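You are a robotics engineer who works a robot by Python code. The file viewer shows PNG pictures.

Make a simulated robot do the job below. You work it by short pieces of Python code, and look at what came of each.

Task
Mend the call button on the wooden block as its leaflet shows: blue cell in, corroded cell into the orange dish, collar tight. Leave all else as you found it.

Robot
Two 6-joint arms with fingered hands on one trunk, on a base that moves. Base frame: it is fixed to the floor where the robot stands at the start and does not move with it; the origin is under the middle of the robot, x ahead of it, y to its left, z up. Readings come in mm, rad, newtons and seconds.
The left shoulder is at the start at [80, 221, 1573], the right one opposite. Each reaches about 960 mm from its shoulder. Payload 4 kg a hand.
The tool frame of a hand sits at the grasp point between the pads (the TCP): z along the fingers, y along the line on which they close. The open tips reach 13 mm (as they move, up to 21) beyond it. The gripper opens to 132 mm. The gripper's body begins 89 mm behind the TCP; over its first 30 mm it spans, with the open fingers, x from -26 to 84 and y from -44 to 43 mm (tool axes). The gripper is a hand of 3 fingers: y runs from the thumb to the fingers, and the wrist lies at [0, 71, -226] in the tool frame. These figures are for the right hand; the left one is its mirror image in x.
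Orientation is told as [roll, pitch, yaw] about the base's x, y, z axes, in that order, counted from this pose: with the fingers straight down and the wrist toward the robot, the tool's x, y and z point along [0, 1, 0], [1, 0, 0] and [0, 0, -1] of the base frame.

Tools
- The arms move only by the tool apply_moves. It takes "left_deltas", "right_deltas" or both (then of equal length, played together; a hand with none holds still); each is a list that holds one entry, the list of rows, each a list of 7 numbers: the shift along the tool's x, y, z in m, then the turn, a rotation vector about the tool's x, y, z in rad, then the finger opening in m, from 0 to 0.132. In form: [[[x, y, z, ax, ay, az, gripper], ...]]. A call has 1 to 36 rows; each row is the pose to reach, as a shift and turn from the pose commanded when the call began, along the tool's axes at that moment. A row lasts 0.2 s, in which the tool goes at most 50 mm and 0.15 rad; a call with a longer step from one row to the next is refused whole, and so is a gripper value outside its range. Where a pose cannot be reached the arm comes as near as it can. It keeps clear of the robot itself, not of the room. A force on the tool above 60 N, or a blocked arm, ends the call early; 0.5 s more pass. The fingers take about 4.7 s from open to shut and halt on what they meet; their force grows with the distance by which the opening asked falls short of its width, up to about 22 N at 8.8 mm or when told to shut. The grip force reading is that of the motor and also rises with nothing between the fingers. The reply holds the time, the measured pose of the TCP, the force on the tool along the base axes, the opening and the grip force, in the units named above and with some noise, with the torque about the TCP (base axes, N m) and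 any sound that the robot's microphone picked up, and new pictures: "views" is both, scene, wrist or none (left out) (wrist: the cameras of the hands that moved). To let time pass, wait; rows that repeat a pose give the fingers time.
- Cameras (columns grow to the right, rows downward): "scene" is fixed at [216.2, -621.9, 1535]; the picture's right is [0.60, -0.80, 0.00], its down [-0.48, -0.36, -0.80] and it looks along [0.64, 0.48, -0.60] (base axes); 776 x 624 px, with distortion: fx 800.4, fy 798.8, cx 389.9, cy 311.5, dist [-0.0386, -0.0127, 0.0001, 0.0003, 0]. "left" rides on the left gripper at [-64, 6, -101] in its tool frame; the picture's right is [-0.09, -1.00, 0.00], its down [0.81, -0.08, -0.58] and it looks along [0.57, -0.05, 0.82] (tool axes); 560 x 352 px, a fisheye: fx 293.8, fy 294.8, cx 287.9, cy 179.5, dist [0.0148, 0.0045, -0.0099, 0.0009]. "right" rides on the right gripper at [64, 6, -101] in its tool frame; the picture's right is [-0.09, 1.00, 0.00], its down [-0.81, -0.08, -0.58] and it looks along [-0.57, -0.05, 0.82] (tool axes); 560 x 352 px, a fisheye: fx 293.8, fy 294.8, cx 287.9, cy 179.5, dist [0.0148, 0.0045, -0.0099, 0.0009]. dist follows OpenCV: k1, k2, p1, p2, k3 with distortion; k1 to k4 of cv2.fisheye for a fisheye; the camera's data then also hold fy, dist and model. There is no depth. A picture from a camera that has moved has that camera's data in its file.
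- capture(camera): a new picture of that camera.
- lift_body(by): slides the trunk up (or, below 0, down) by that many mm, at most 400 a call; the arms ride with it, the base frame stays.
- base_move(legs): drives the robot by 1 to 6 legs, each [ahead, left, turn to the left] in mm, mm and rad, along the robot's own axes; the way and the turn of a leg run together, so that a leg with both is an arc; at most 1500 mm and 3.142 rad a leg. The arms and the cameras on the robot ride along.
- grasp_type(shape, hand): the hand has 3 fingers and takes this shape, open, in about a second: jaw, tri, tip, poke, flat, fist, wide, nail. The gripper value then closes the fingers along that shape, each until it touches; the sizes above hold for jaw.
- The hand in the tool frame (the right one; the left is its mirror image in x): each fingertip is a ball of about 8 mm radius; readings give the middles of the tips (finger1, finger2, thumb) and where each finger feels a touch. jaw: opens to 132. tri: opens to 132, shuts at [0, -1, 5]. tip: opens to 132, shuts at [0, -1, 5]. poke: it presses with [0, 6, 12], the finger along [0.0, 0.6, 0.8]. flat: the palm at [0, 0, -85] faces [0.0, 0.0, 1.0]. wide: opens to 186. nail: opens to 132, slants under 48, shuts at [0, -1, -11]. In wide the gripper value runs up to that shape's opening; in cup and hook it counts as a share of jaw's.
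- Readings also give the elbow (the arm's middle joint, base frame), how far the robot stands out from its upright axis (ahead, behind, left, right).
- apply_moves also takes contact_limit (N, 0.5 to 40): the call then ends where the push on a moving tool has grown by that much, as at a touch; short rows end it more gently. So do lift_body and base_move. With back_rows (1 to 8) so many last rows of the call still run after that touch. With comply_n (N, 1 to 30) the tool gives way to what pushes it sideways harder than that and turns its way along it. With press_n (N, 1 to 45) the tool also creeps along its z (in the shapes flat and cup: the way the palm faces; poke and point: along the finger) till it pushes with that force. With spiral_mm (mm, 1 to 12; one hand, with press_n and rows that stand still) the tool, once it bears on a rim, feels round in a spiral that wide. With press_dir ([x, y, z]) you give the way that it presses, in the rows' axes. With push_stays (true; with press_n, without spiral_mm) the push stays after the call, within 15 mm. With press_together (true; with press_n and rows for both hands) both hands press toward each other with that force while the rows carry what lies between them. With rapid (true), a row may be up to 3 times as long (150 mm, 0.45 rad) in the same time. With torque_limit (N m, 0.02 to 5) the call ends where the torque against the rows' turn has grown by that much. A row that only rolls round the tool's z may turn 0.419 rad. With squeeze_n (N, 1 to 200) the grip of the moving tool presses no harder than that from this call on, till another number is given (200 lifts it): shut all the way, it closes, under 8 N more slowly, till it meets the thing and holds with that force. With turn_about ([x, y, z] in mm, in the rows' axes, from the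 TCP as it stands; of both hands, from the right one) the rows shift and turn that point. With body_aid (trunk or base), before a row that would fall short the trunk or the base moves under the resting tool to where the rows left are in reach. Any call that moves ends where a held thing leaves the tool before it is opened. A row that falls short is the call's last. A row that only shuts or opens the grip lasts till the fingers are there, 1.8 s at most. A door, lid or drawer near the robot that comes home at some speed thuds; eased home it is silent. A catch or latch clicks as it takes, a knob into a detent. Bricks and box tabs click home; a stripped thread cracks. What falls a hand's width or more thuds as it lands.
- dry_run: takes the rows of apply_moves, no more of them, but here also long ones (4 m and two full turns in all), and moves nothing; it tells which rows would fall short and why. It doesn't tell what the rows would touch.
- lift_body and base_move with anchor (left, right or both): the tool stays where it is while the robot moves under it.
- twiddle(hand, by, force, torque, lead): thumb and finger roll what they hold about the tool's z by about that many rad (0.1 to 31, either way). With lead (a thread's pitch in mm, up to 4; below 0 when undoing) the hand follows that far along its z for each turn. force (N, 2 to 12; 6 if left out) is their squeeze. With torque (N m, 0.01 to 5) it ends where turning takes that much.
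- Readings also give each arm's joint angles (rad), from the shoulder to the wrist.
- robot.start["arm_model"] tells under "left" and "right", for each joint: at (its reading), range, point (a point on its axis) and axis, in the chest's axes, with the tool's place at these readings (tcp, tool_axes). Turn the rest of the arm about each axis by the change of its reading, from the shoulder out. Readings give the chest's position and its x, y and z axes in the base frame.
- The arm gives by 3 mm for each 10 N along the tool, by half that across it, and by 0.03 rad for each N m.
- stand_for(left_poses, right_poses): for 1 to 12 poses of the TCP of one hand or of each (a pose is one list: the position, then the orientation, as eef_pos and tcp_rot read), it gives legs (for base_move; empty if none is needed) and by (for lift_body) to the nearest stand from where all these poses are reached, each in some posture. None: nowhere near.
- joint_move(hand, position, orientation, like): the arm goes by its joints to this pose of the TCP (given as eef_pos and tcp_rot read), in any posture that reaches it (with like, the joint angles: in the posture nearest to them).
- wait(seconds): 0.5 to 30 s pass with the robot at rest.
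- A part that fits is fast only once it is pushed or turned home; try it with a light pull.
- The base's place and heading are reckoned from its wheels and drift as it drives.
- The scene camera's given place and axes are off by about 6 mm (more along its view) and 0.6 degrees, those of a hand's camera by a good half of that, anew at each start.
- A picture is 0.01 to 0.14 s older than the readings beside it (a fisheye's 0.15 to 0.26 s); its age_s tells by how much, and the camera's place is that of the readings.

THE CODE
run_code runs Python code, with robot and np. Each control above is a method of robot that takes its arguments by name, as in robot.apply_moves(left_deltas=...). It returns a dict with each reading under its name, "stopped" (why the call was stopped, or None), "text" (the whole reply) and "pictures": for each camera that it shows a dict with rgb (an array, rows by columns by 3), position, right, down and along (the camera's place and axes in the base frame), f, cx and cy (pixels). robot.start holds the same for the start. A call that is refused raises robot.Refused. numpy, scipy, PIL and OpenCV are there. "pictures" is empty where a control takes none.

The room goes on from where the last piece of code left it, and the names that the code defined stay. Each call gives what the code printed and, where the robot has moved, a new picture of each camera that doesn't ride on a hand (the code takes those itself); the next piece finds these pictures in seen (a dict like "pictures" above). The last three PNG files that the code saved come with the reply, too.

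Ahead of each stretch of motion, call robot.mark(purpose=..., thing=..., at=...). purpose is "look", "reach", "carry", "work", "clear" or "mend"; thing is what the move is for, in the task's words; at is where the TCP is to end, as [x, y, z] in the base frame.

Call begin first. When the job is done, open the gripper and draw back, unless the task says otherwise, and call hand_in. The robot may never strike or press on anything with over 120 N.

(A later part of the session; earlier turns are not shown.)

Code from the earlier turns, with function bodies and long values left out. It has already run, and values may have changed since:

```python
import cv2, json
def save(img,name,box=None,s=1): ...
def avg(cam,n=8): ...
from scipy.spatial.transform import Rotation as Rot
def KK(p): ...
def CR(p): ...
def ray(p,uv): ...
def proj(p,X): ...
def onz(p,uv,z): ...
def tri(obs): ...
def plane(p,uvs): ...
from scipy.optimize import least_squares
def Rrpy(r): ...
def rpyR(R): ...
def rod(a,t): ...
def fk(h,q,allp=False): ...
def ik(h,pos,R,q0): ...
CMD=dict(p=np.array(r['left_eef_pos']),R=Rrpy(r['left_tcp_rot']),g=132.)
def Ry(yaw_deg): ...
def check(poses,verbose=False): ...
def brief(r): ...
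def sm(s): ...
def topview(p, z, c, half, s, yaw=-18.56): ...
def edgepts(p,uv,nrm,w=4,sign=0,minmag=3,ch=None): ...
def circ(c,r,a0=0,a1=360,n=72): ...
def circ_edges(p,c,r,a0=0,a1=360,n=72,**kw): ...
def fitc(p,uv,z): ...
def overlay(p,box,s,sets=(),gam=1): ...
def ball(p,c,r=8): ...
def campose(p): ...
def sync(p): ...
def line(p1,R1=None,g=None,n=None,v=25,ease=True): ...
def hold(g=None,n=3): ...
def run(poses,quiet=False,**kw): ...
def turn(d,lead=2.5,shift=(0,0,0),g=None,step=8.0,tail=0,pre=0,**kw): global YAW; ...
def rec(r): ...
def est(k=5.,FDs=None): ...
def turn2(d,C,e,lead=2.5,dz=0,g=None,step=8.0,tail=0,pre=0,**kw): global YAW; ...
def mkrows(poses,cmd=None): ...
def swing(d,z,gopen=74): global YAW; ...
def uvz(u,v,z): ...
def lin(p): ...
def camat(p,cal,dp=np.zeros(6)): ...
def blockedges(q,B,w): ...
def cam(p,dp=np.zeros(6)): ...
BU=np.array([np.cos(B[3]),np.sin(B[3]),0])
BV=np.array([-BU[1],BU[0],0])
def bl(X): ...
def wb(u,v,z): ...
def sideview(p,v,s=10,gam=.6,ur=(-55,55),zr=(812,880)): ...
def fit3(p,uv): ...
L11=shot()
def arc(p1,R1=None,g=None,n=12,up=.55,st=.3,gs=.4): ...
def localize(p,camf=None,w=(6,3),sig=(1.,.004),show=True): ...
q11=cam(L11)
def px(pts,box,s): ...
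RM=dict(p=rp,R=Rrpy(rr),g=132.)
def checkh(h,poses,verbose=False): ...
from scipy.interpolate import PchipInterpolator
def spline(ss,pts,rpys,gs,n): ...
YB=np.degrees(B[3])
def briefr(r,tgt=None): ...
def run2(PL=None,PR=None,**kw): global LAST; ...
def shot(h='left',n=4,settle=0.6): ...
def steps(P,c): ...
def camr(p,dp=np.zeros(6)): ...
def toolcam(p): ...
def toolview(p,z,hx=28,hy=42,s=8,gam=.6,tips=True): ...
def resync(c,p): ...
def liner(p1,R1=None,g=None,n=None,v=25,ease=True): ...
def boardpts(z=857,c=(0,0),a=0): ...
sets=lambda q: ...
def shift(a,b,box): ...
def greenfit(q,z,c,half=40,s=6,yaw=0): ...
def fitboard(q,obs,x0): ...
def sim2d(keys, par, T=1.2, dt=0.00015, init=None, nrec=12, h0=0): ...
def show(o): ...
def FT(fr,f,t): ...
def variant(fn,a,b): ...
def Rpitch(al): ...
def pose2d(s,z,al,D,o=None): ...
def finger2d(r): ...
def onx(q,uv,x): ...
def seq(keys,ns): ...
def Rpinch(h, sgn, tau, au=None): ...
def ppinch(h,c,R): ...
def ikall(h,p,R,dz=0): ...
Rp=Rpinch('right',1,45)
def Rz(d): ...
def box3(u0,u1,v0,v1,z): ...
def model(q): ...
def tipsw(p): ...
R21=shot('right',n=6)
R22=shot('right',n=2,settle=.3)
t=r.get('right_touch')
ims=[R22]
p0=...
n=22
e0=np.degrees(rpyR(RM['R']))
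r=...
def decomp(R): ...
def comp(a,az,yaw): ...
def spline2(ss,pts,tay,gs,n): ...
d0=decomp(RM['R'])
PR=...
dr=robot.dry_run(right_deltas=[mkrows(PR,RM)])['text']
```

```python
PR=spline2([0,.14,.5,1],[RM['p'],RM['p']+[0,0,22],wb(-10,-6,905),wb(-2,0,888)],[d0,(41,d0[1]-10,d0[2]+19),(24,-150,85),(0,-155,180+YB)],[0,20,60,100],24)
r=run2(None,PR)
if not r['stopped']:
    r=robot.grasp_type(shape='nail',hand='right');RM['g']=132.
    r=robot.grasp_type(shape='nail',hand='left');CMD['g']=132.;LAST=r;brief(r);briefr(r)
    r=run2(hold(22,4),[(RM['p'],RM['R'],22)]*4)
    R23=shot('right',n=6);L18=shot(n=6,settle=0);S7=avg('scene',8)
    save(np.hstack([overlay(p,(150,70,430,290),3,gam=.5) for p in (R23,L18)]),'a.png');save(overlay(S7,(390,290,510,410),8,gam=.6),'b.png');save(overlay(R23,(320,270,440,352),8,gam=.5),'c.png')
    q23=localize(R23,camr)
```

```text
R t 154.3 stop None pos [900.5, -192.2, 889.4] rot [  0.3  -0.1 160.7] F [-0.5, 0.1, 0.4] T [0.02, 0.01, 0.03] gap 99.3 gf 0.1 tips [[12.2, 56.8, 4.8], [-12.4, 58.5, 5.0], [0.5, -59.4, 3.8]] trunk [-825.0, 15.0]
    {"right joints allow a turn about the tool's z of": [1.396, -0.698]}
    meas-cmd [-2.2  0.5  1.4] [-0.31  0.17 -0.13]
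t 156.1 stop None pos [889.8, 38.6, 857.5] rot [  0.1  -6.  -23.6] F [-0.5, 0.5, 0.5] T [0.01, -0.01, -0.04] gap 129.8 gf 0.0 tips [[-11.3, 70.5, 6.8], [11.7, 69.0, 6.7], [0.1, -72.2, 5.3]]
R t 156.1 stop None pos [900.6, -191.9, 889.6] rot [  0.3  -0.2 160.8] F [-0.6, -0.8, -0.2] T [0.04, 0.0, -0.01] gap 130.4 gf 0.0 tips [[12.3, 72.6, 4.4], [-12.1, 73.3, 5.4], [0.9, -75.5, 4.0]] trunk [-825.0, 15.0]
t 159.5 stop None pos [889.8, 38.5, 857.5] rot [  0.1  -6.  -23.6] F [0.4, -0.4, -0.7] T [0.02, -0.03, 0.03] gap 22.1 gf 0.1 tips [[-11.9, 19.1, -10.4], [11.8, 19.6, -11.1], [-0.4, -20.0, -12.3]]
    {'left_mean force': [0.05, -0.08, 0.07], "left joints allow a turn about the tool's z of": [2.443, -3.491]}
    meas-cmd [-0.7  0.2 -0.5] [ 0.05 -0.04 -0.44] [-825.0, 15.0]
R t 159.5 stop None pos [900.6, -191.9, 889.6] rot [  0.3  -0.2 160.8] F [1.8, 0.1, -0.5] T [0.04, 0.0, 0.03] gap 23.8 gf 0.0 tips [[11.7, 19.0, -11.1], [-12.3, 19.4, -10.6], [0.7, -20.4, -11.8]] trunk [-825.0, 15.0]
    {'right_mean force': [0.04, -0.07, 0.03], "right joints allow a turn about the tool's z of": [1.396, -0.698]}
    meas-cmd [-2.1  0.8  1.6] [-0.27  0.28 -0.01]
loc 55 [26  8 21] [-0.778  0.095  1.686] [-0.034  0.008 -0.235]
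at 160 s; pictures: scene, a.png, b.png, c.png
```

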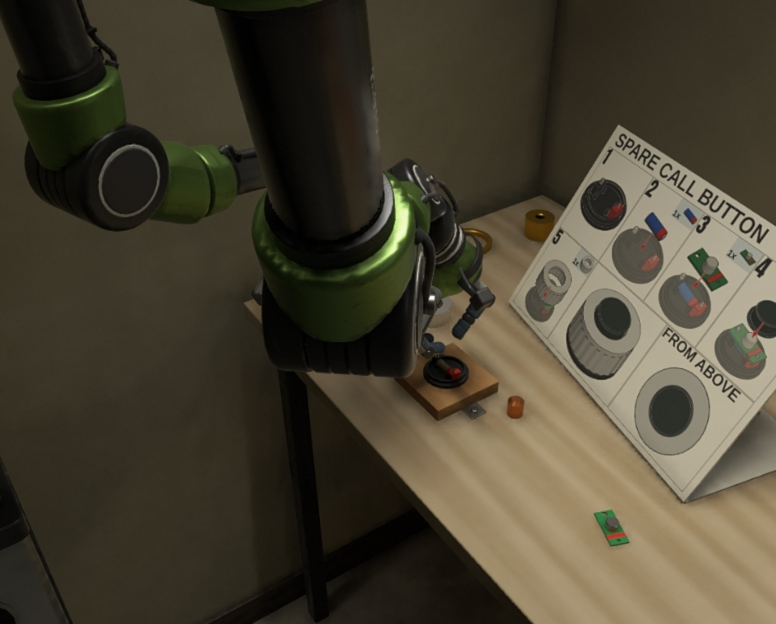

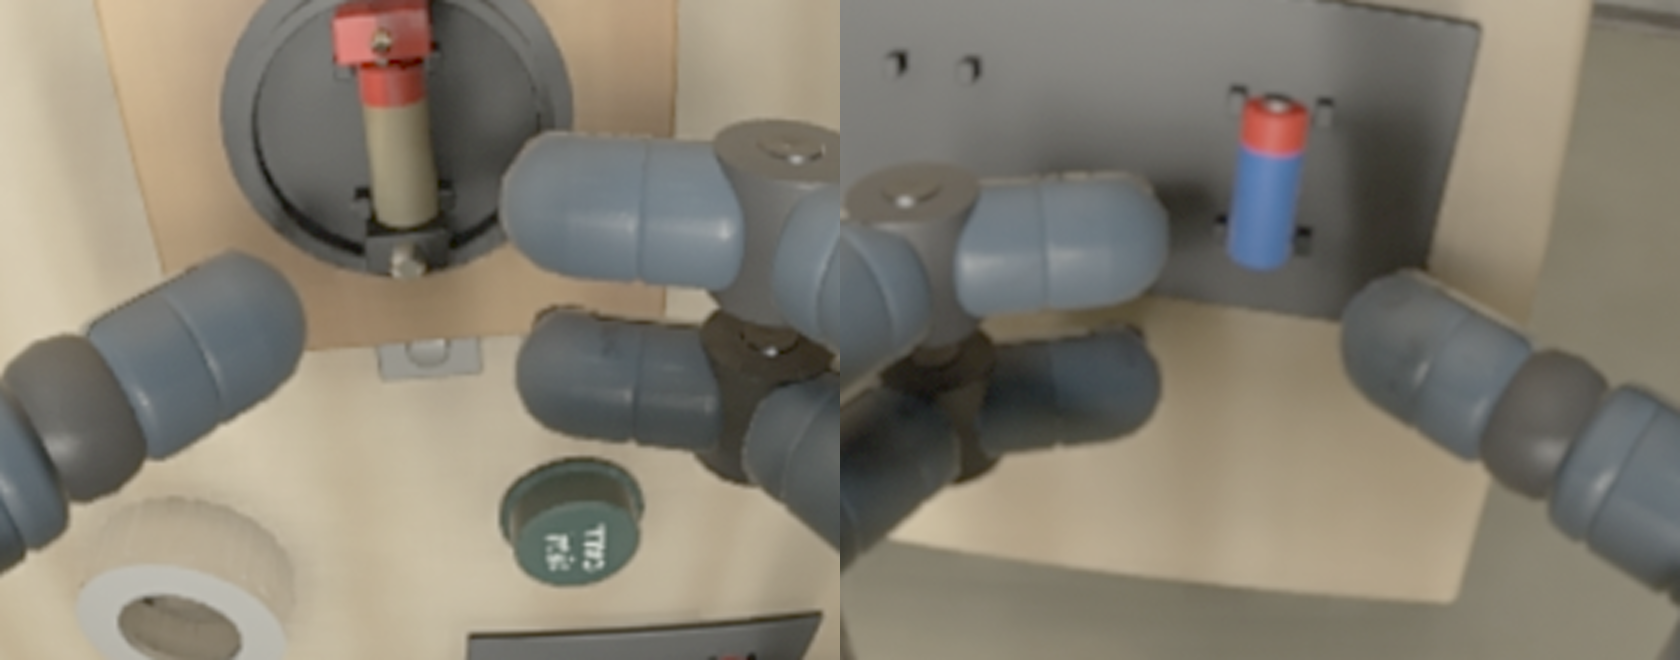

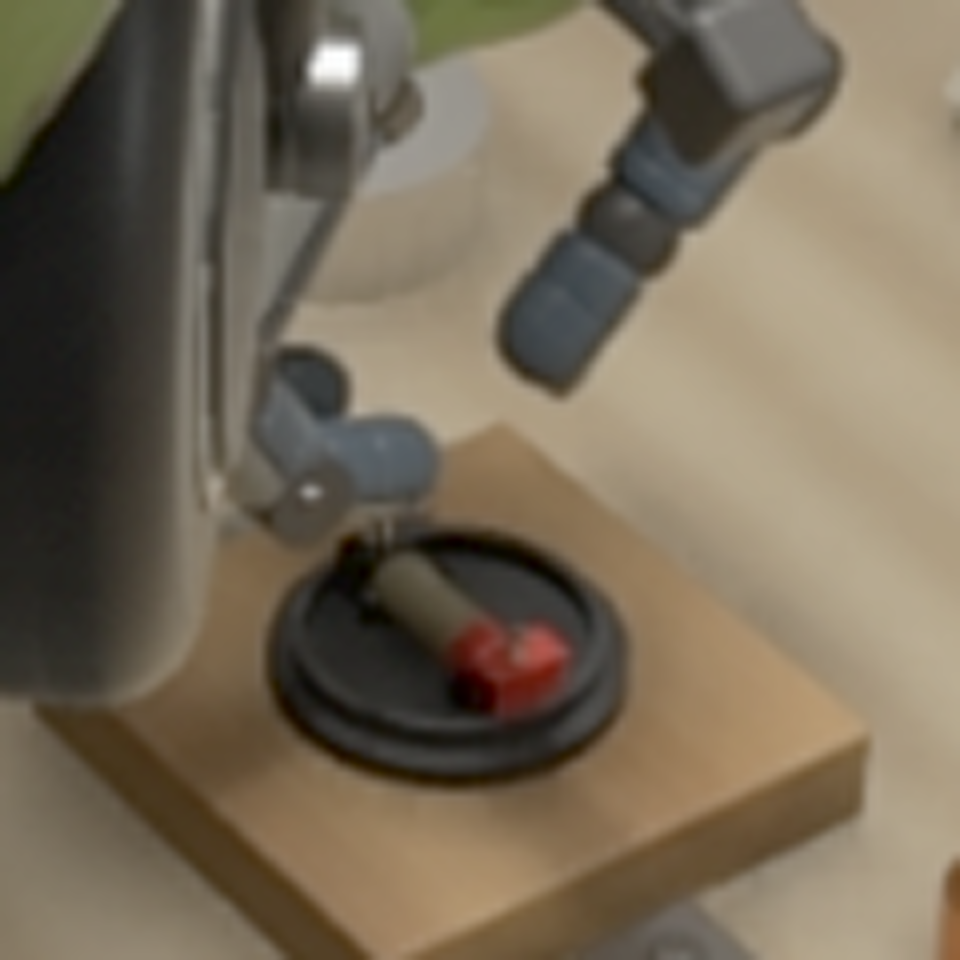

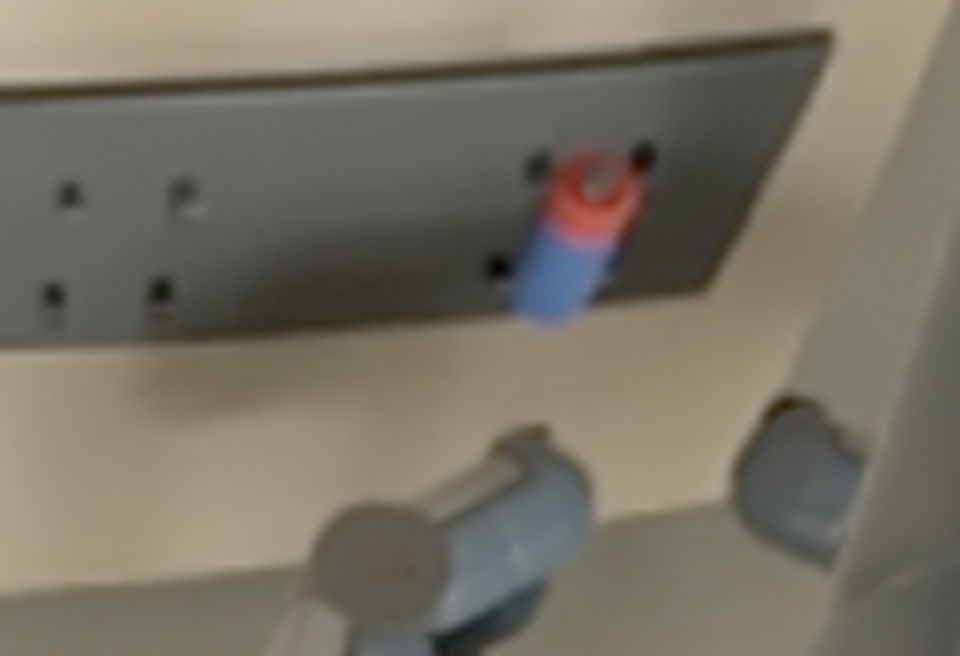

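```python
def cellsil(q,c,a,L=27.,r=5.15):
    a=a/np.linalg.norm(a);n1=np.cross(a,[0,0,1.]);n1/=np.linalg.norm(n1);n2=np.cross(a,n1);t=np.linspace(0,2*np.pi,40,endpoint=False)
    ring=r*(np.cos(t)[:,None]*n1+np.sin(t)[:,None]*n2)
    return proj(q,c+a*L/2+ring),proj(q,c-a*L/2+ring)
def celledge(p,box):
    im=cv2.resize(p['lin'][box[1]:box[3],box[0]:box[2]].astype(np.float32),None,fx=4,fy=4,interpolation=cv2.INTER_CUBIC)
    sat=im.max(2)-im.min(2);th=np.median(sat[sat>0.25*np.percentile(sat,97)])*0.42
    m=cv2.morphologyEx((sat>th).astype(np.uint8),cv2.MORPH_CLOSE,np.ones((9,9),np.uint8))
    c=max(cv2.findContours(m,cv2.RETR_EXTERNAL,cv2.CHAIN_APPROX_NONE)[0],key=len)[::5,0]
    return px(c,np.array(box[:2]),4)
def hulld(q,c,a,L,r,pts):
    h=cv2.convexHull(np.vstack(cellsil(q,c,a,L,r)).astype(np.float32),returnPoints=False)[:,0];H=np.vstack(cellsil(q,c,a,L,r))[h]
    e=np.roll(H,-1,0)-H;nr=np.c_[e[:,1],-e[:,0]]/np.linalg.norm(e,axis=1)[:,None];nr*=np.sign(((H-H.mean(0))*nr).sum(1))[:,None]
    return (pts@nr.T-(H*nr).sum(1)).max(1)
q18=cam(L18);e18=celledge(L18,(274,95,312,166));e11=celledge(L11,(48,1,104,72))
def f(x):
    a=np.array([np.cos(x[3]),np.sin(x[3]),0])
    return np.r_[hulld(q18,x[:3],a,x[4],x[5],e18),hulld(cam(L11,np.r_[x[6:9],0,0,0]),x[:3],a,x[4],x[5],e11),x[6:9]/.5]
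s=least_squares(f,[890.5,38.3,827,np.radians(67),27,5.1,0,0,0],loss='soft_l1',f_scale=.4);print(s.x,np.degrees(s.x[3]))
BC=s.x[:3].copy();BA=np.array([np.cos(s.x[3]),np.sin(s.x[3]),0]);CL,CRr=s.x[4:6]
save(np.hstack([overlay(L18,(260,90,330,170),8,[e18,*cellsil(q18,BC,BA,CL,CRr)],gam=.6),overlay(L11,(40,0,110,80),8,[e11,*cellsil(cam(L11,np.r_[s.x[6:9],0,0,0]),BC,BA,CL,CRr)],gam=.6)]),'a.png')
q=toolcam(R23);print(onx(q,px((788,150),np.array([150,70]),3),21.5),onx(q,px((75,418),np.array([150,70]),3),0))
save(np.hstack([toolview(L18,-11),toolview(R23,-11)]),'b.png')
```

```text
[890.595  37.123 829.721   1.153  26.566   4.137  -0.03   -1.38   -0.107] 66.04060510925241
[ 21.5    38.216 -20.668] [  0.    -36.223 -26.356]
at 160 s; pictures: a.png, b.png
```

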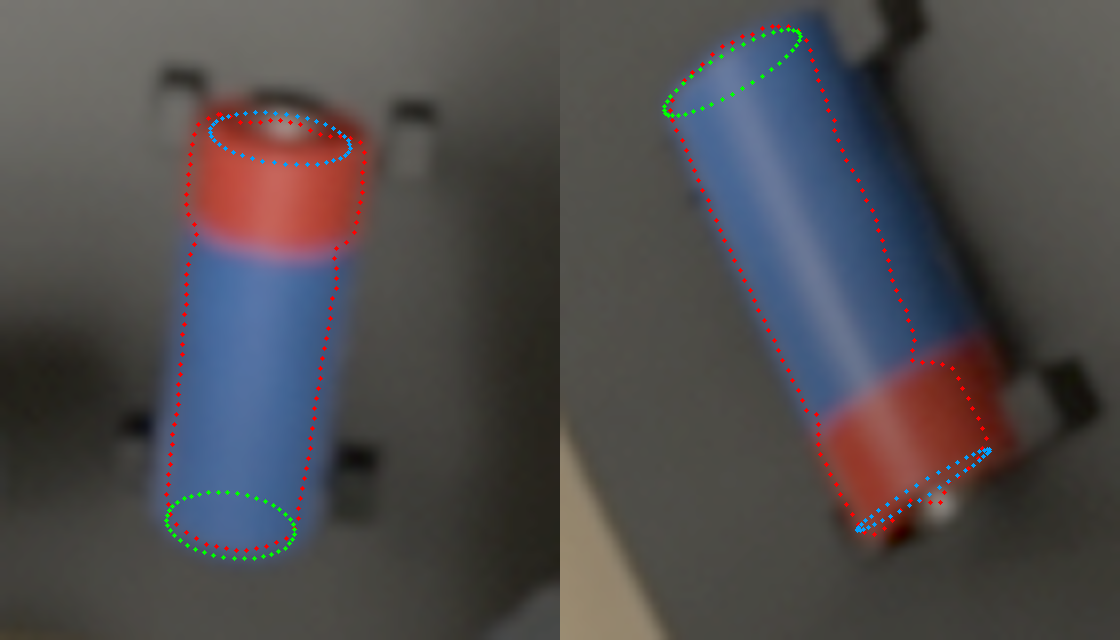

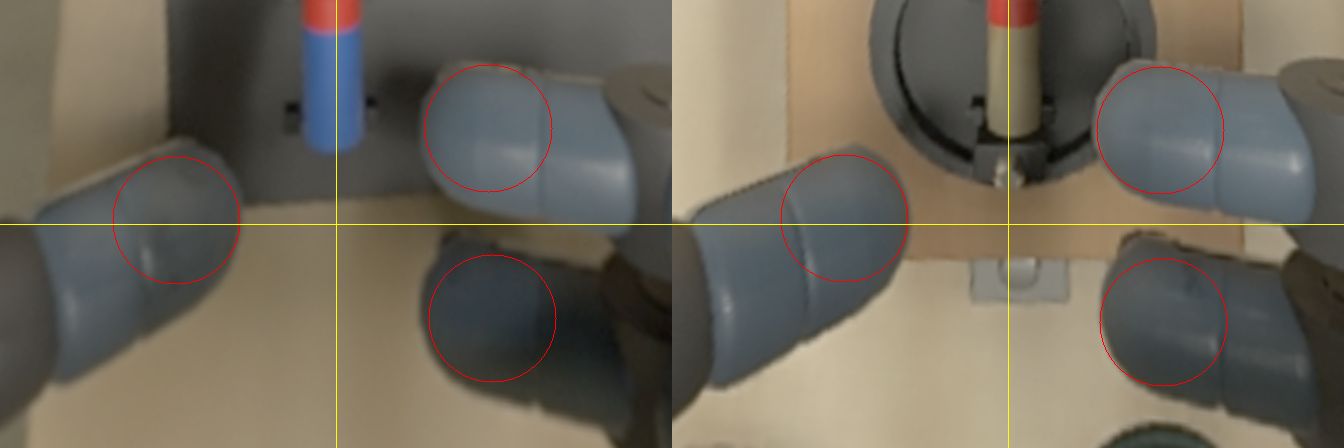

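```python
def fitcell(q,c,ang,z=None,L=26.8,r=5.15,w=2.5,free=(0,1,3),el=0):
    x=np.r_[c,ang,L,el].astype(float);free=list(free)
    A=lambda x:np.array([np.cos(x[3])*np.cos(x[5]),np.sin(x[3])*np.cos(x[5]),np.sin(x[5])])
    for it in range(3):
        H=cv2.convexHull(np.vstack(cellsil(q,x[:3],A(x),x[4],r)).astype(np.float32))[:,0];uv=[];nr=[]
        for a,b_ in zip(H,np.roll(H,-1,0)):
            l=np.linalg.norm(b_-a);n_=np.array([b_[1]-a[1],a[0]-b_[0]])/l;n_*=np.sign((a-H.mean(0))@n_)
            for t in np.arange(.5,max(l,1),1.5)/max(l,1): uv.append(a+(b_-a)*t);nr.append(n_)
        e=edgepts(dict(q,rgb=255*(q['rgb']/255.)**1.3),uv,nr,w=w,minmag=1.5)
        def f(y):
            xx=x.copy();xx[free]=y;return hulld(q,xx[:3],A(xx),xx[4],r,e)
        x[free]=least_squares(f,x[free],loss='cauchy',f_scale=.5,x_scale='jac').x
    return x,e,cellsil(q,x[:3],A(x),x[4],r)
x,e,sil=fitcell(q18,[890.8,38,827],np.radians(66),free=(0,1,3,4));print(x,np.degrees(x[3]))
x1,e1,sil1=fitcell(q11,x[:3],x[3],free=(0,1,3,4));print(x1,np.degrees(x1[3]))
save(np.hstack([overlay(L18,(260,90,330,170),8,[e,*sil],gam=.6),overlay(L11,(40,0,110,80),8,[e1,*sil1],gam=.6)]),'a.png')
BC=x[:3].copy();YC=np.degrees(x[3])-90;Rc=Rrpy([0,np.radians(-1),np.radians(YC)])
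P=[(np.r_[BC[:2],z],Rc,16) for z in [850,842,836,832,832]]
if abs(YC+24)<2 and checkh('left',P[1:])<.003:
    robot.mark(purpose='reach',thing='blue cell',at=[round(BC[0]),round(BC[1]),821])
    P[0]=(P[0][0],Rrpy([0,np.radians(-3.5),np.radians(YC)]),16)
    r=run2(P);L19=shot(n=6);q19=cam(L19)
    x,e,sil=fitcell(q19,BC,x[3],L=x[4]);print(x,np.degrees(x[3]))
    save(overlay(L19,(230,95,350,215),8,[e,*sil],gam=.6),'b.png')
```

```text
[891.115  38.431 827.      1.145  24.958   0.   ] 65.59498856116456
[889.821  39.283 827.      1.147  27.141   0.   ] 65.74379735425973
left ik worst 0.0 margin 0.095 maxstep 0.16 qend [ 0.303  0.076  0.     1.174 -0.27  -1.879 -0.414]
t 160.7 stop None pos [888.6, 39.4, 833.6] rot [  0.3  -1.  -24.9] F [-0.1, -0.3, 0.1] T [0.0, -0.04, 0.0] gap 16.7 gf 0.0 tips [[-11.4, 15.5, -11.3], [12.5, 15.2, -11.8], [0.4, -16.3, -12.2]]
    {"left joints allow a turn about the tool's z of": [2.443, -3.491]}
    meas-cmd [-2.5  1.   1.6] [ 0.3  -0.17 -0.51] [-825.0, 15.0]
[890.684  36.583 827.      1.155  24.958   0.   ] 66.19528420442333
at 161 s; pictures: scene, a.png, b.png
```

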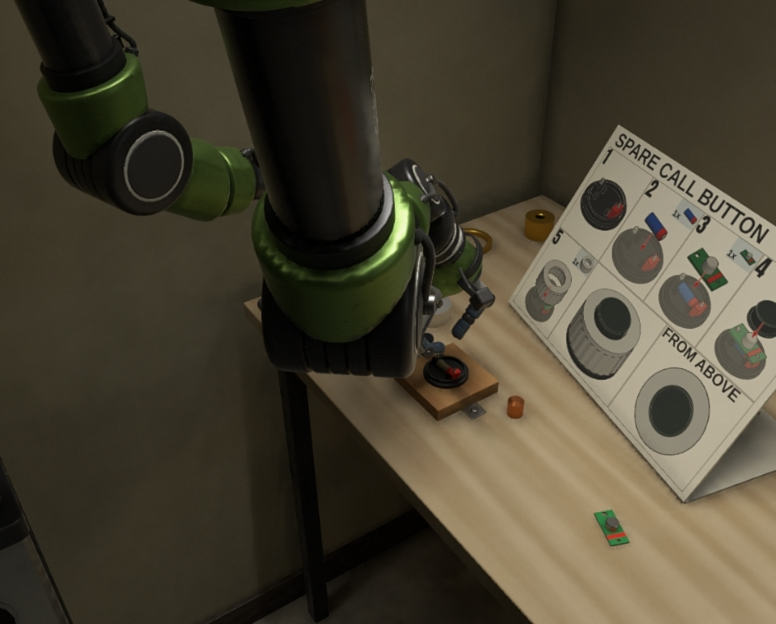

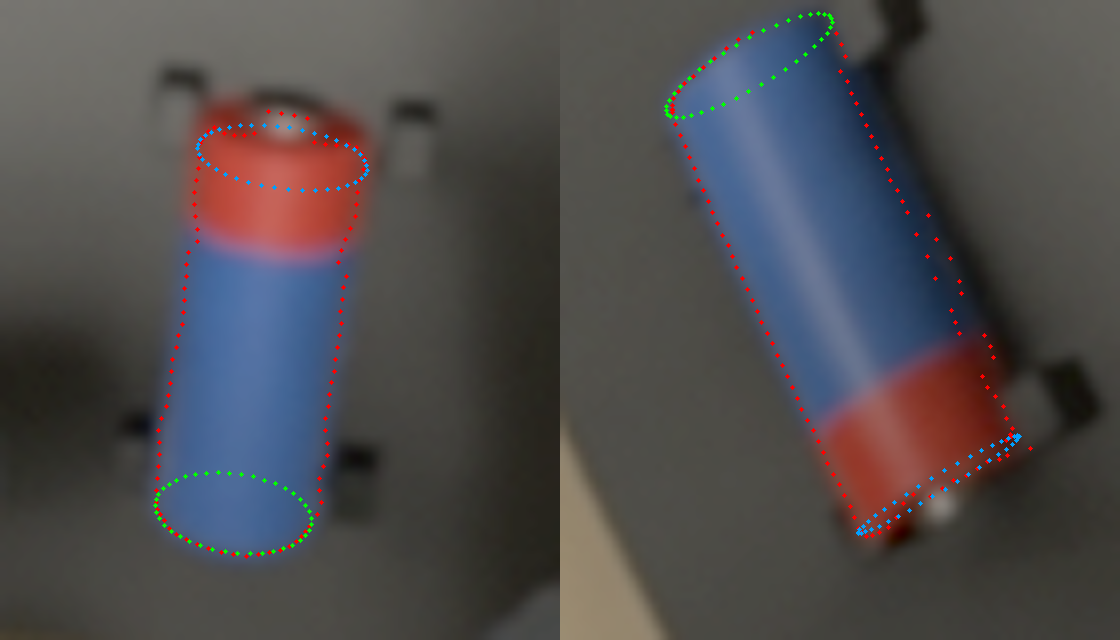

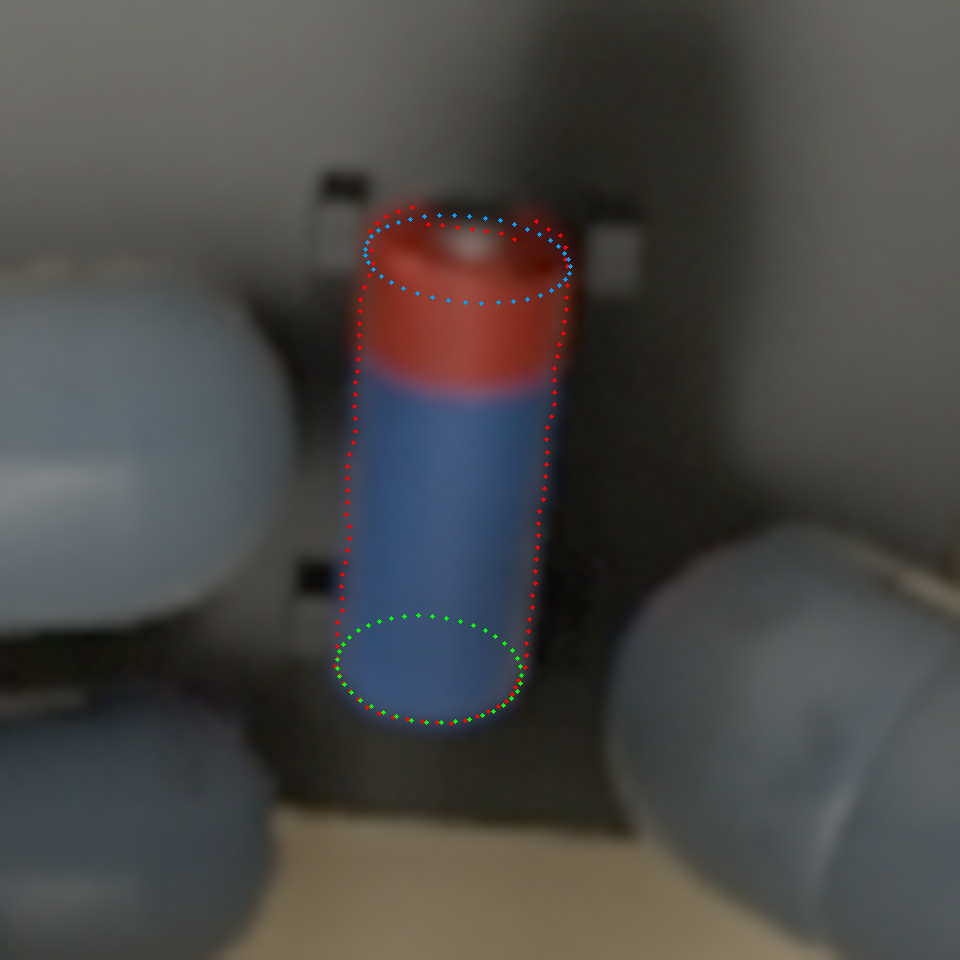

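```python
xy=np.array([890.9,37.1])
P=[(np.r_[xy,z],Rc,16) for z in [828.5,826,824.5,823.5,822.7,822,821.3,820.6,820,819.4,818.8,818.2,817.6,817]]
r=run2(P,contact_limit=1.5)
if r['stopped']: CMD.update(p=np.r_[xy,r['left_eef_pos'][2]],R=Rc)
L20=shot(n=6);q20=cam(L20)
x,e,sil=fitcell(q20,[890.6,37,827],np.radians(66),L=26.8);print(x,np.degrees(x[3]),Rc.T@(x[:3]-CMD['p']))
save(np.hstack([overlay(L20,(230,100,350,220),6,[*sil],gam=.6),overlay(L20,(230,100,350,220),6,gam=.6)]),'a.png')
Rv=shot('right',n=6,settle=0);save(overlay(Rv,(330,265,440,335),9,gam=.5),'b.png')
```

```text
t 163.0 stop stopped in row 9 (left hand): the force on the tool changed by as much as was asked; the commanded pose now lies on the row's line, as far along as the tool got pos [890.2, 37.1, 823.7] rot [  0.3  -1.  -24.9] F [0.6, 0.5, 0.3] T [0.01, 0.03, -0.02] gap 16.1 gf 0.1 tips [[-12.1, 17.3, -9.9], [12.4, 16.4, -10.5], [0.0, -16.8, -11.7]]
    {'left_touch': [None, None, [-2.1, -15.3, -0.5]], "left joints allow a turn about the tool's z of": [2.443, -3.491], 'stopped in row 9 (left hand)': "the force on the tool changed by as much as was asked; the commanded pose now lies on the row's line, as far along as the tool got"}
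    meas-cmd [-0.7  0.   6.7] [ 0.3  -0.17 -0.51] [-825.0, 15.0]
[890.343  39.46  827.      1.159  26.8     0.   ] 66.42441770320801 [ 1.919 -1.425 -3.325]
at 163 s; pictures: scene, a.png, b.png
```

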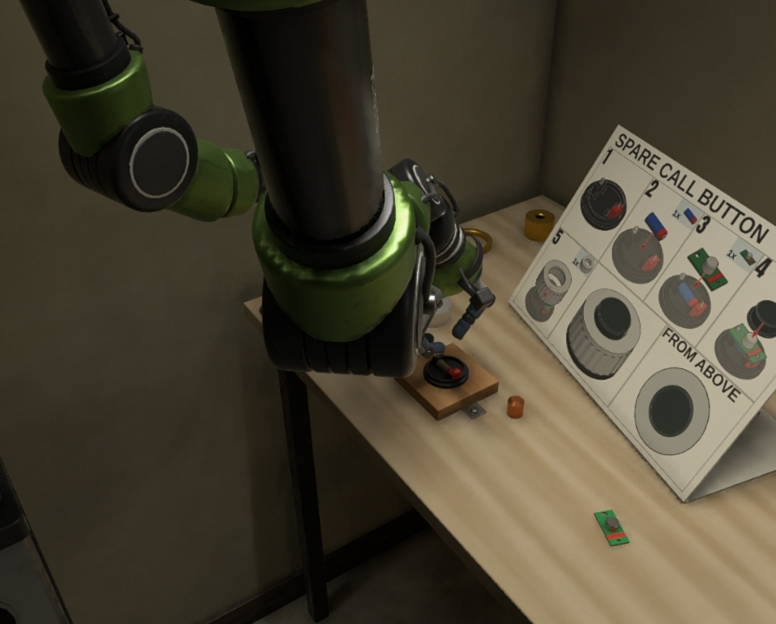

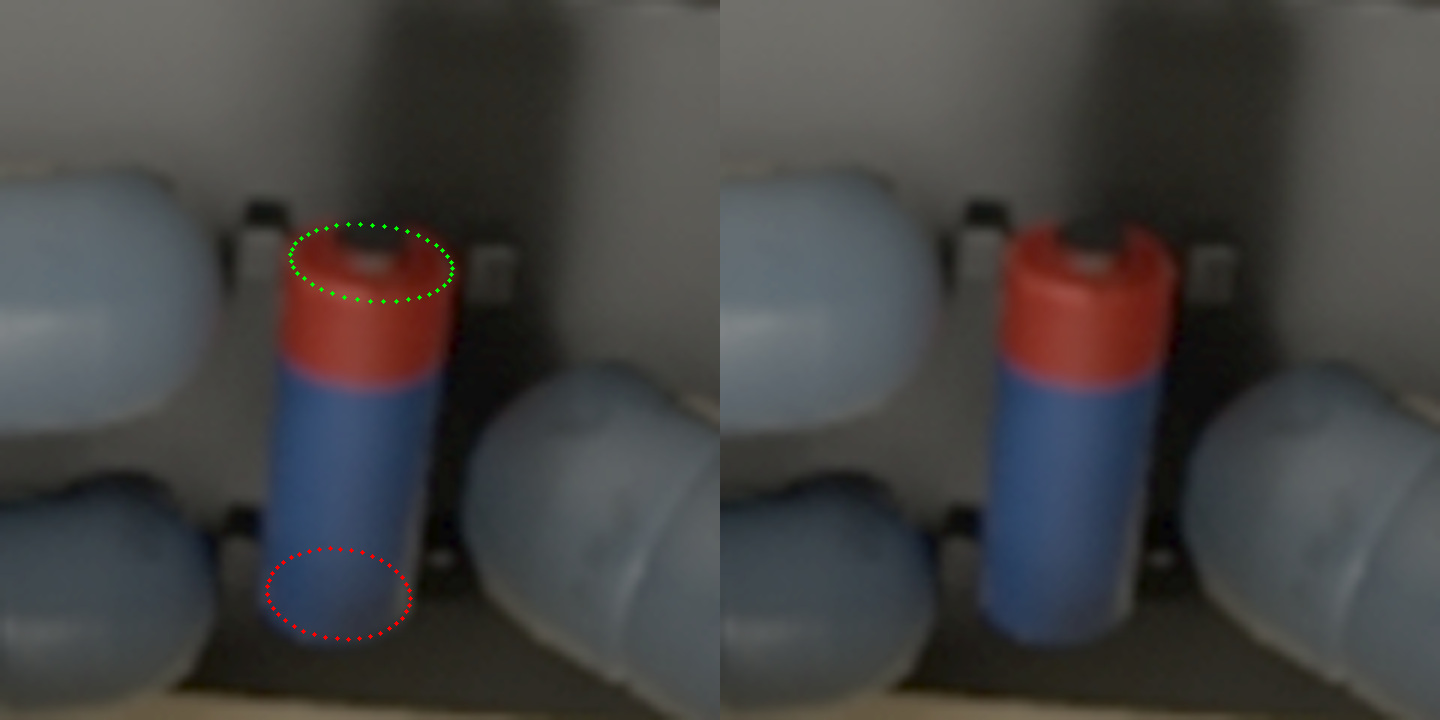

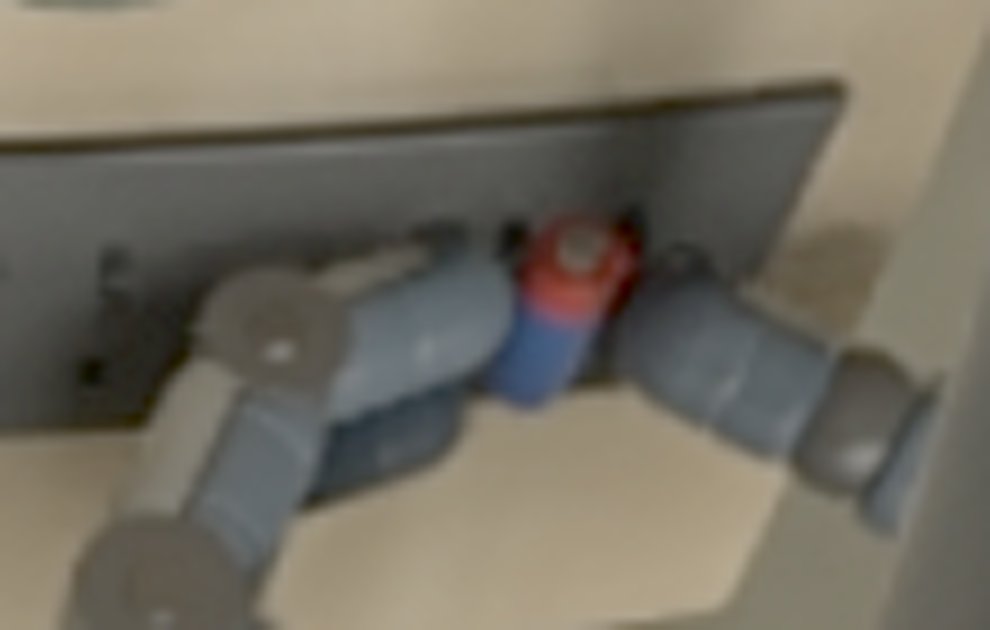

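```python
x,e,sil=fitcell(q20,[890.6,37,829],np.radians(66),L=26.8);off=Rc.T@(x[:3]-CMD['p']);print(off)
p0=CMD['p']+Rc@[off[0],off[1]+.3,0];p0[2]=CMD['p'][2]
r=run2([(p0,Rc,16)]+[(p0,Rc,4.5)]*4,squeeze_n=2.5)
L21=shot(n=2,settle=.3);ims=[L21]
t=r.get('left_touch')
if t and t[2] and (t[0] or t[1]):
    r=run2([(p0+[0,0,z],Rc,4.5) for z in (1.5,3.5)])
    ims.append(shot(n=1,settle=.3))
    r=robot.wait(seconds=2);LAST=r;brief(r);ims.append(shot(n=2,settle=0))
    bx=(280,150,302,175);print(shift(ims[0],ims[1],bx),shift(ims[1],ims[2],bx))
save(np.hstack([overlay(p,(235,105,345,220),4,gam=.55) for p in ims]),'a.png')
```

```text
[ 0.647 -1.218 -5.322]
t 164.3 stop None pos [890.1, 37.1, 822.5] rot [  0.3  -1.1 -24.9] F [0.5, -1.4, 0.9] T [0.04, -0.02, -0.03] gap 8.0 gf 2.2 tips [[-12.5, 11.4, -11.2], [12.2, 11.7, -11.7], [0.5, -12.4, -12.2]]
    {'left_mean force': [0.43, -0.25, 1.83], 'left_touch': [[-11.7, 5.7, -6.0], [10.8, 5.4, -5.5], [0.2, -7.0, -7.8]], "left joints allow a turn about the tool's z of": [2.443, -3.491]}
    meas-cmd [-0.2 -1.  -1.2] [ 0.22 -0.2  -0.51] [-825.0, 15.0]
t 165.1 stop stopped in row 2 (left hand): the held thing left the tool; the commanded pose is now the measured one pos [889.1, 37.5, 824.3] rot [  0.3  -1.1 -24.9] F [-1.2, 1.8, 0.3] T [-0.01, 0.01, -0.03] gap 7.3 gf 2.6 tips [[-12.5, 11.4, -11.2], [11.9, 11.0, -11.3], [0.0, -11.3, -13.0]]
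    {'left_touch': [[-13.3, 5.6, -3.9], [10.3, 5.7, -2.4], [0.3, -6.2, -8.6]], "left joints allow a turn about the tool's z of": [2.443, -3.491], 'stopped in row 2 (left hand)': 'the held thing left the tool; the commanded pose is now the measured one'}
    meas-cmd [-1.2 -0.6 -2.9] [ 0.22 -0.2  -0.51] [-825.0, 15.0]
t 167.4 stop None pos [889.4, 37.4, 824.7] rot [  0.3  -1.1 -24.9] F [0.4, -0.4, 1.1] T [-0.02, -0.01, 0.01] gap 7.4 gf 2.8 tips [[-12.5, 11.4, -11.2], [12.5, 9.8, -11.3], [0.0, -11.3, -13.0]]
    {'left_mean force': [-0.44, 0.19, 0.83], 'left_touch': [[-13.5, 6.1, -2.3], None, [-0.7, -6.2, -7.5]]}
(array([ 0.25, -1.5 ]), 0.967) (array([-0.28, -0.05]), 0.988)
at 167 s; pictures: scene, a.png
```

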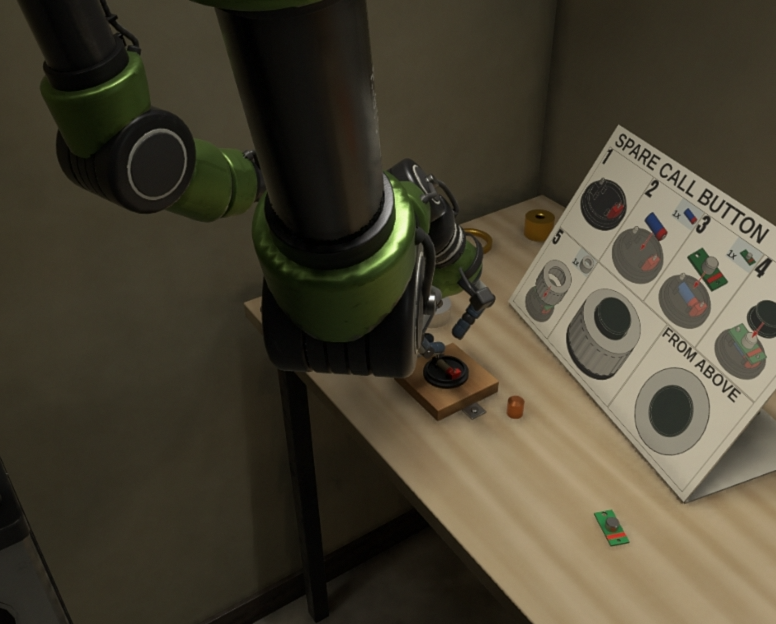

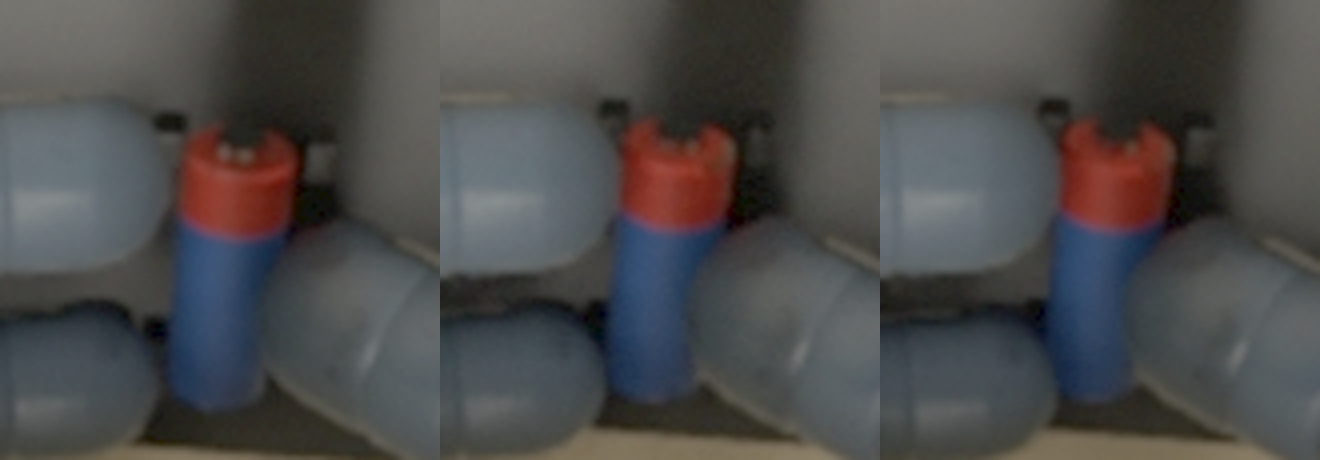

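```python
robot.mark(purpose='mend',thing='blue cell, grip over the chocks',at=[891,37,824])
CMD.update(p=np.r_[p0[:2],824.6],R=Rc)
Rc2=Rrpy([0,np.radians(-5.5),np.radians(YC)]);p1=CMD['p']+Rc[:,1]*.5-[0,0,.1]
r=run2([(p1,Rc2,4.5)]+[(p1,Rc2,0)]*4,squeeze_n=4.5)
ims=[shot(n=2,settle=.3)]
t=r.get('left_touch')
if t and t[2] and t[0] and t[1] and not r['stopped']:
    r=run2([(p1+[0,0,z],Rc2,0) for z in (1.5,3.5)])
    ims.append(shot(n=1,settle=.3))
    r=robot.wait(seconds=2);LAST=r;brief(r);ims.append(shot(n=2,settle=0))
    bx=(280,150,302,175);print(shift(ims[0],ims[1],bx),shift(ims[1],ims[2],bx))
save(np.hstack([overlay(p,(235,105,345,220),4,gam=.55) for p in ims]),'a.png')
Rv=shot('right',n=3,settle=0);save(overlay(Rv,(330,265,440,335),9,gam=.5),'b.png')
```

```text
t 168.9 stop None pos [888.7, 37.8, 827.2] rot [  0.3  -5.4 -24.9] F [1.3, -0.1, 1.4] T [0.01, 0.01, -0.05] gap 3.6 gf 4.8 tips [[-12.1, 8.7, -11.6], [12.1, 9.0, -11.5], [0.6, -9.2, -13.0]]
    {'left_mean force': [0.25, -0.33, 1.07], 'left_touch': [[-10.0, 3.9, -3.5], [10.1, 2.8, -4.2], [0.6, -5.6, -5.0]], "left joints allow a turn about the tool's z of": [2.443, -3.491]}
    meas-cmd [-2.1 -0.1  2.7] [ 0.33 -0.09 -0.49] [-825.0, 15.0]
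t 169.8 stop None pos [889.9, 37.1, 828.7] rot [  0.3  -5.4 -24.9] F [-0.5, 0.6, 1.1] T [0.01, 0.0, -0.01] gap 2.6 gf 3.8 tips [[-12.1, 7.7, -12.0], [11.9, 8.0, -12.5], [-0.1, -8.0, -14.0]]
    {'left_touch': [None, [7.7, 2.2, -3.8], [1.2, -4.4, -4.0]], "left joints allow a turn about the tool's z of": [2.443, -3.491]}
    meas-cmd [-0.9 -0.8  0.7] [ 0.33 -0.09 -0.49] [-825.0, 15.0]
t 171.8 stop None pos [889.9, 37.2, 829.1] rot [  0.3  -5.4 -24.9] F [-0.7, -0.1, 0.7] T [0.0, -0.03, 0.0] gap 0.0 gf 5.0 tips [[-11.8, 5.8, -11.9], [12.0, 5.2, -11.7], [-0.1, -6.9, -14.4]]
    {'left_mean force': [-0.48, 0.3, 1.79], 'left_touch': [None, [6.8, -0.4, -6.3], [4.1, -2.0, -5.9]]}
(array([ 2.47, -4.64]), 0.764) (array([-5.58,  4.41]), 0.881)
at 172 s; pictures: scene, a.png, b.png
```

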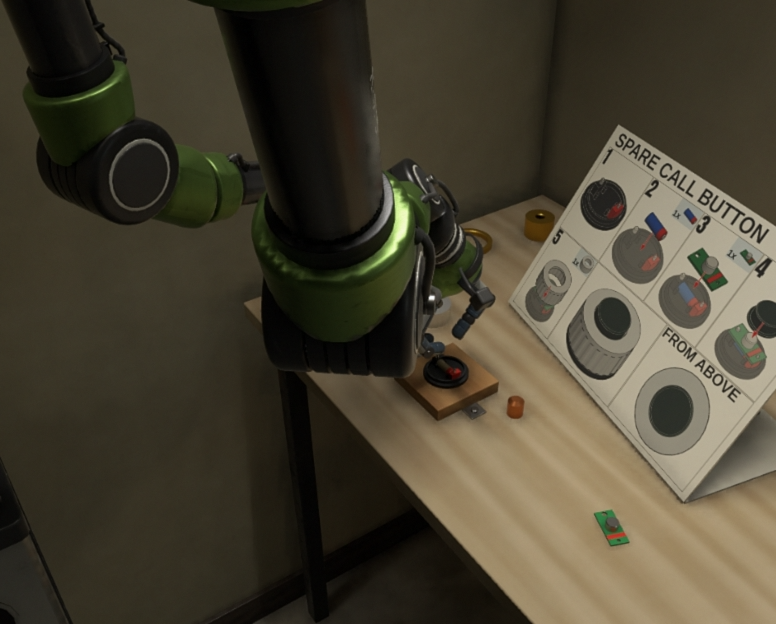

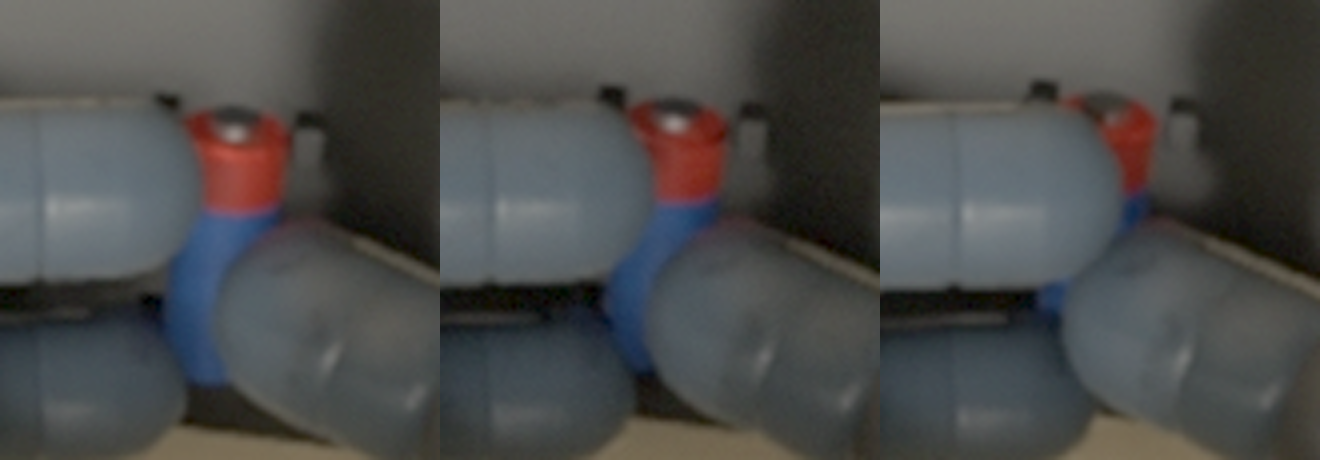

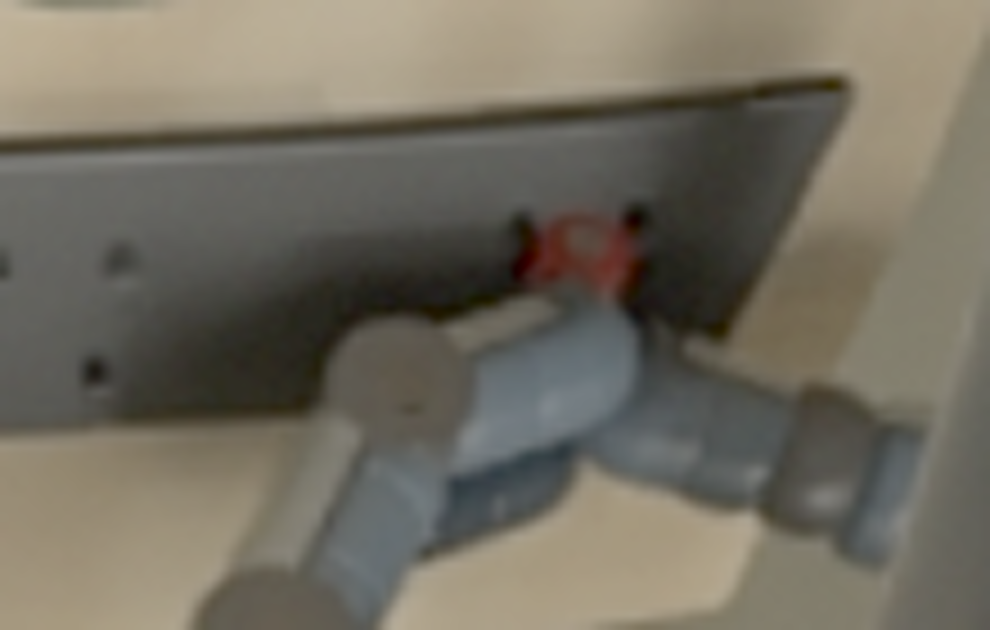

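```python
Rc3=Rrpy([0,np.radians(-8.5),np.radians(YC)])
p2=np.r_[p0[:2]+Rc[:2,1]*.8,828.0]
r=run2([(p2,Rc3,11.5),(p2,Rc3,11.5),(p2-[0,0,1.5],Rc3,11.5)])
L22=shot(n=4);q22=cam(L22);zt=r['left_eef_pos'][2]
x,e,sil=fitcell(q22,[890.6,37,829-(zt-CMD['p'][2])],np.radians(66),L=26.8);print(x,Rc.T@(x[:3]-CMD['p']))
print('tips rel. cell',[(Rc.T@(CMD['p']+Rc3@t-x[:3])).round(1) for t in L22['tips']])
save(np.hstack([overlay(L22,(230,100,350,220),6,[*sil],gam=.6),overlay(L22,(230,100,350,220),6,gam=.6)]),'a.png')
```

```text
t 173.0 stop None pos [889.1, 37.1, 827.9] rot [  0.5  -8.5 -24.9] F [-0.4, -0.1, -0.7] T [0.02, 0.02, 0.01] gap 11.8 gf 0.1 tips [[-12.5, 14.7, -10.3], [11.5, 13.8, -10.5], [0.2, -15.3, -11.8]]
    {"left joints allow a turn about the tool's z of": [2.269, -3.491]}
    meas-cmd [-2.  -0.6  1.4] [ 0.42 -0.17 -0.39] [-825.0, 15.0]
[890.518  37.279 827.6     1.178  26.8     0.   ] [-0.642 -0.284 -1.105]
tips rel. cell [array([-11.9,  13.5, -11. ]), array([ 12.1,  12.6, -11.1]), array([  0.8, -16.4,  -8.6])]
at 174 s; pictures: scene, a.png
```

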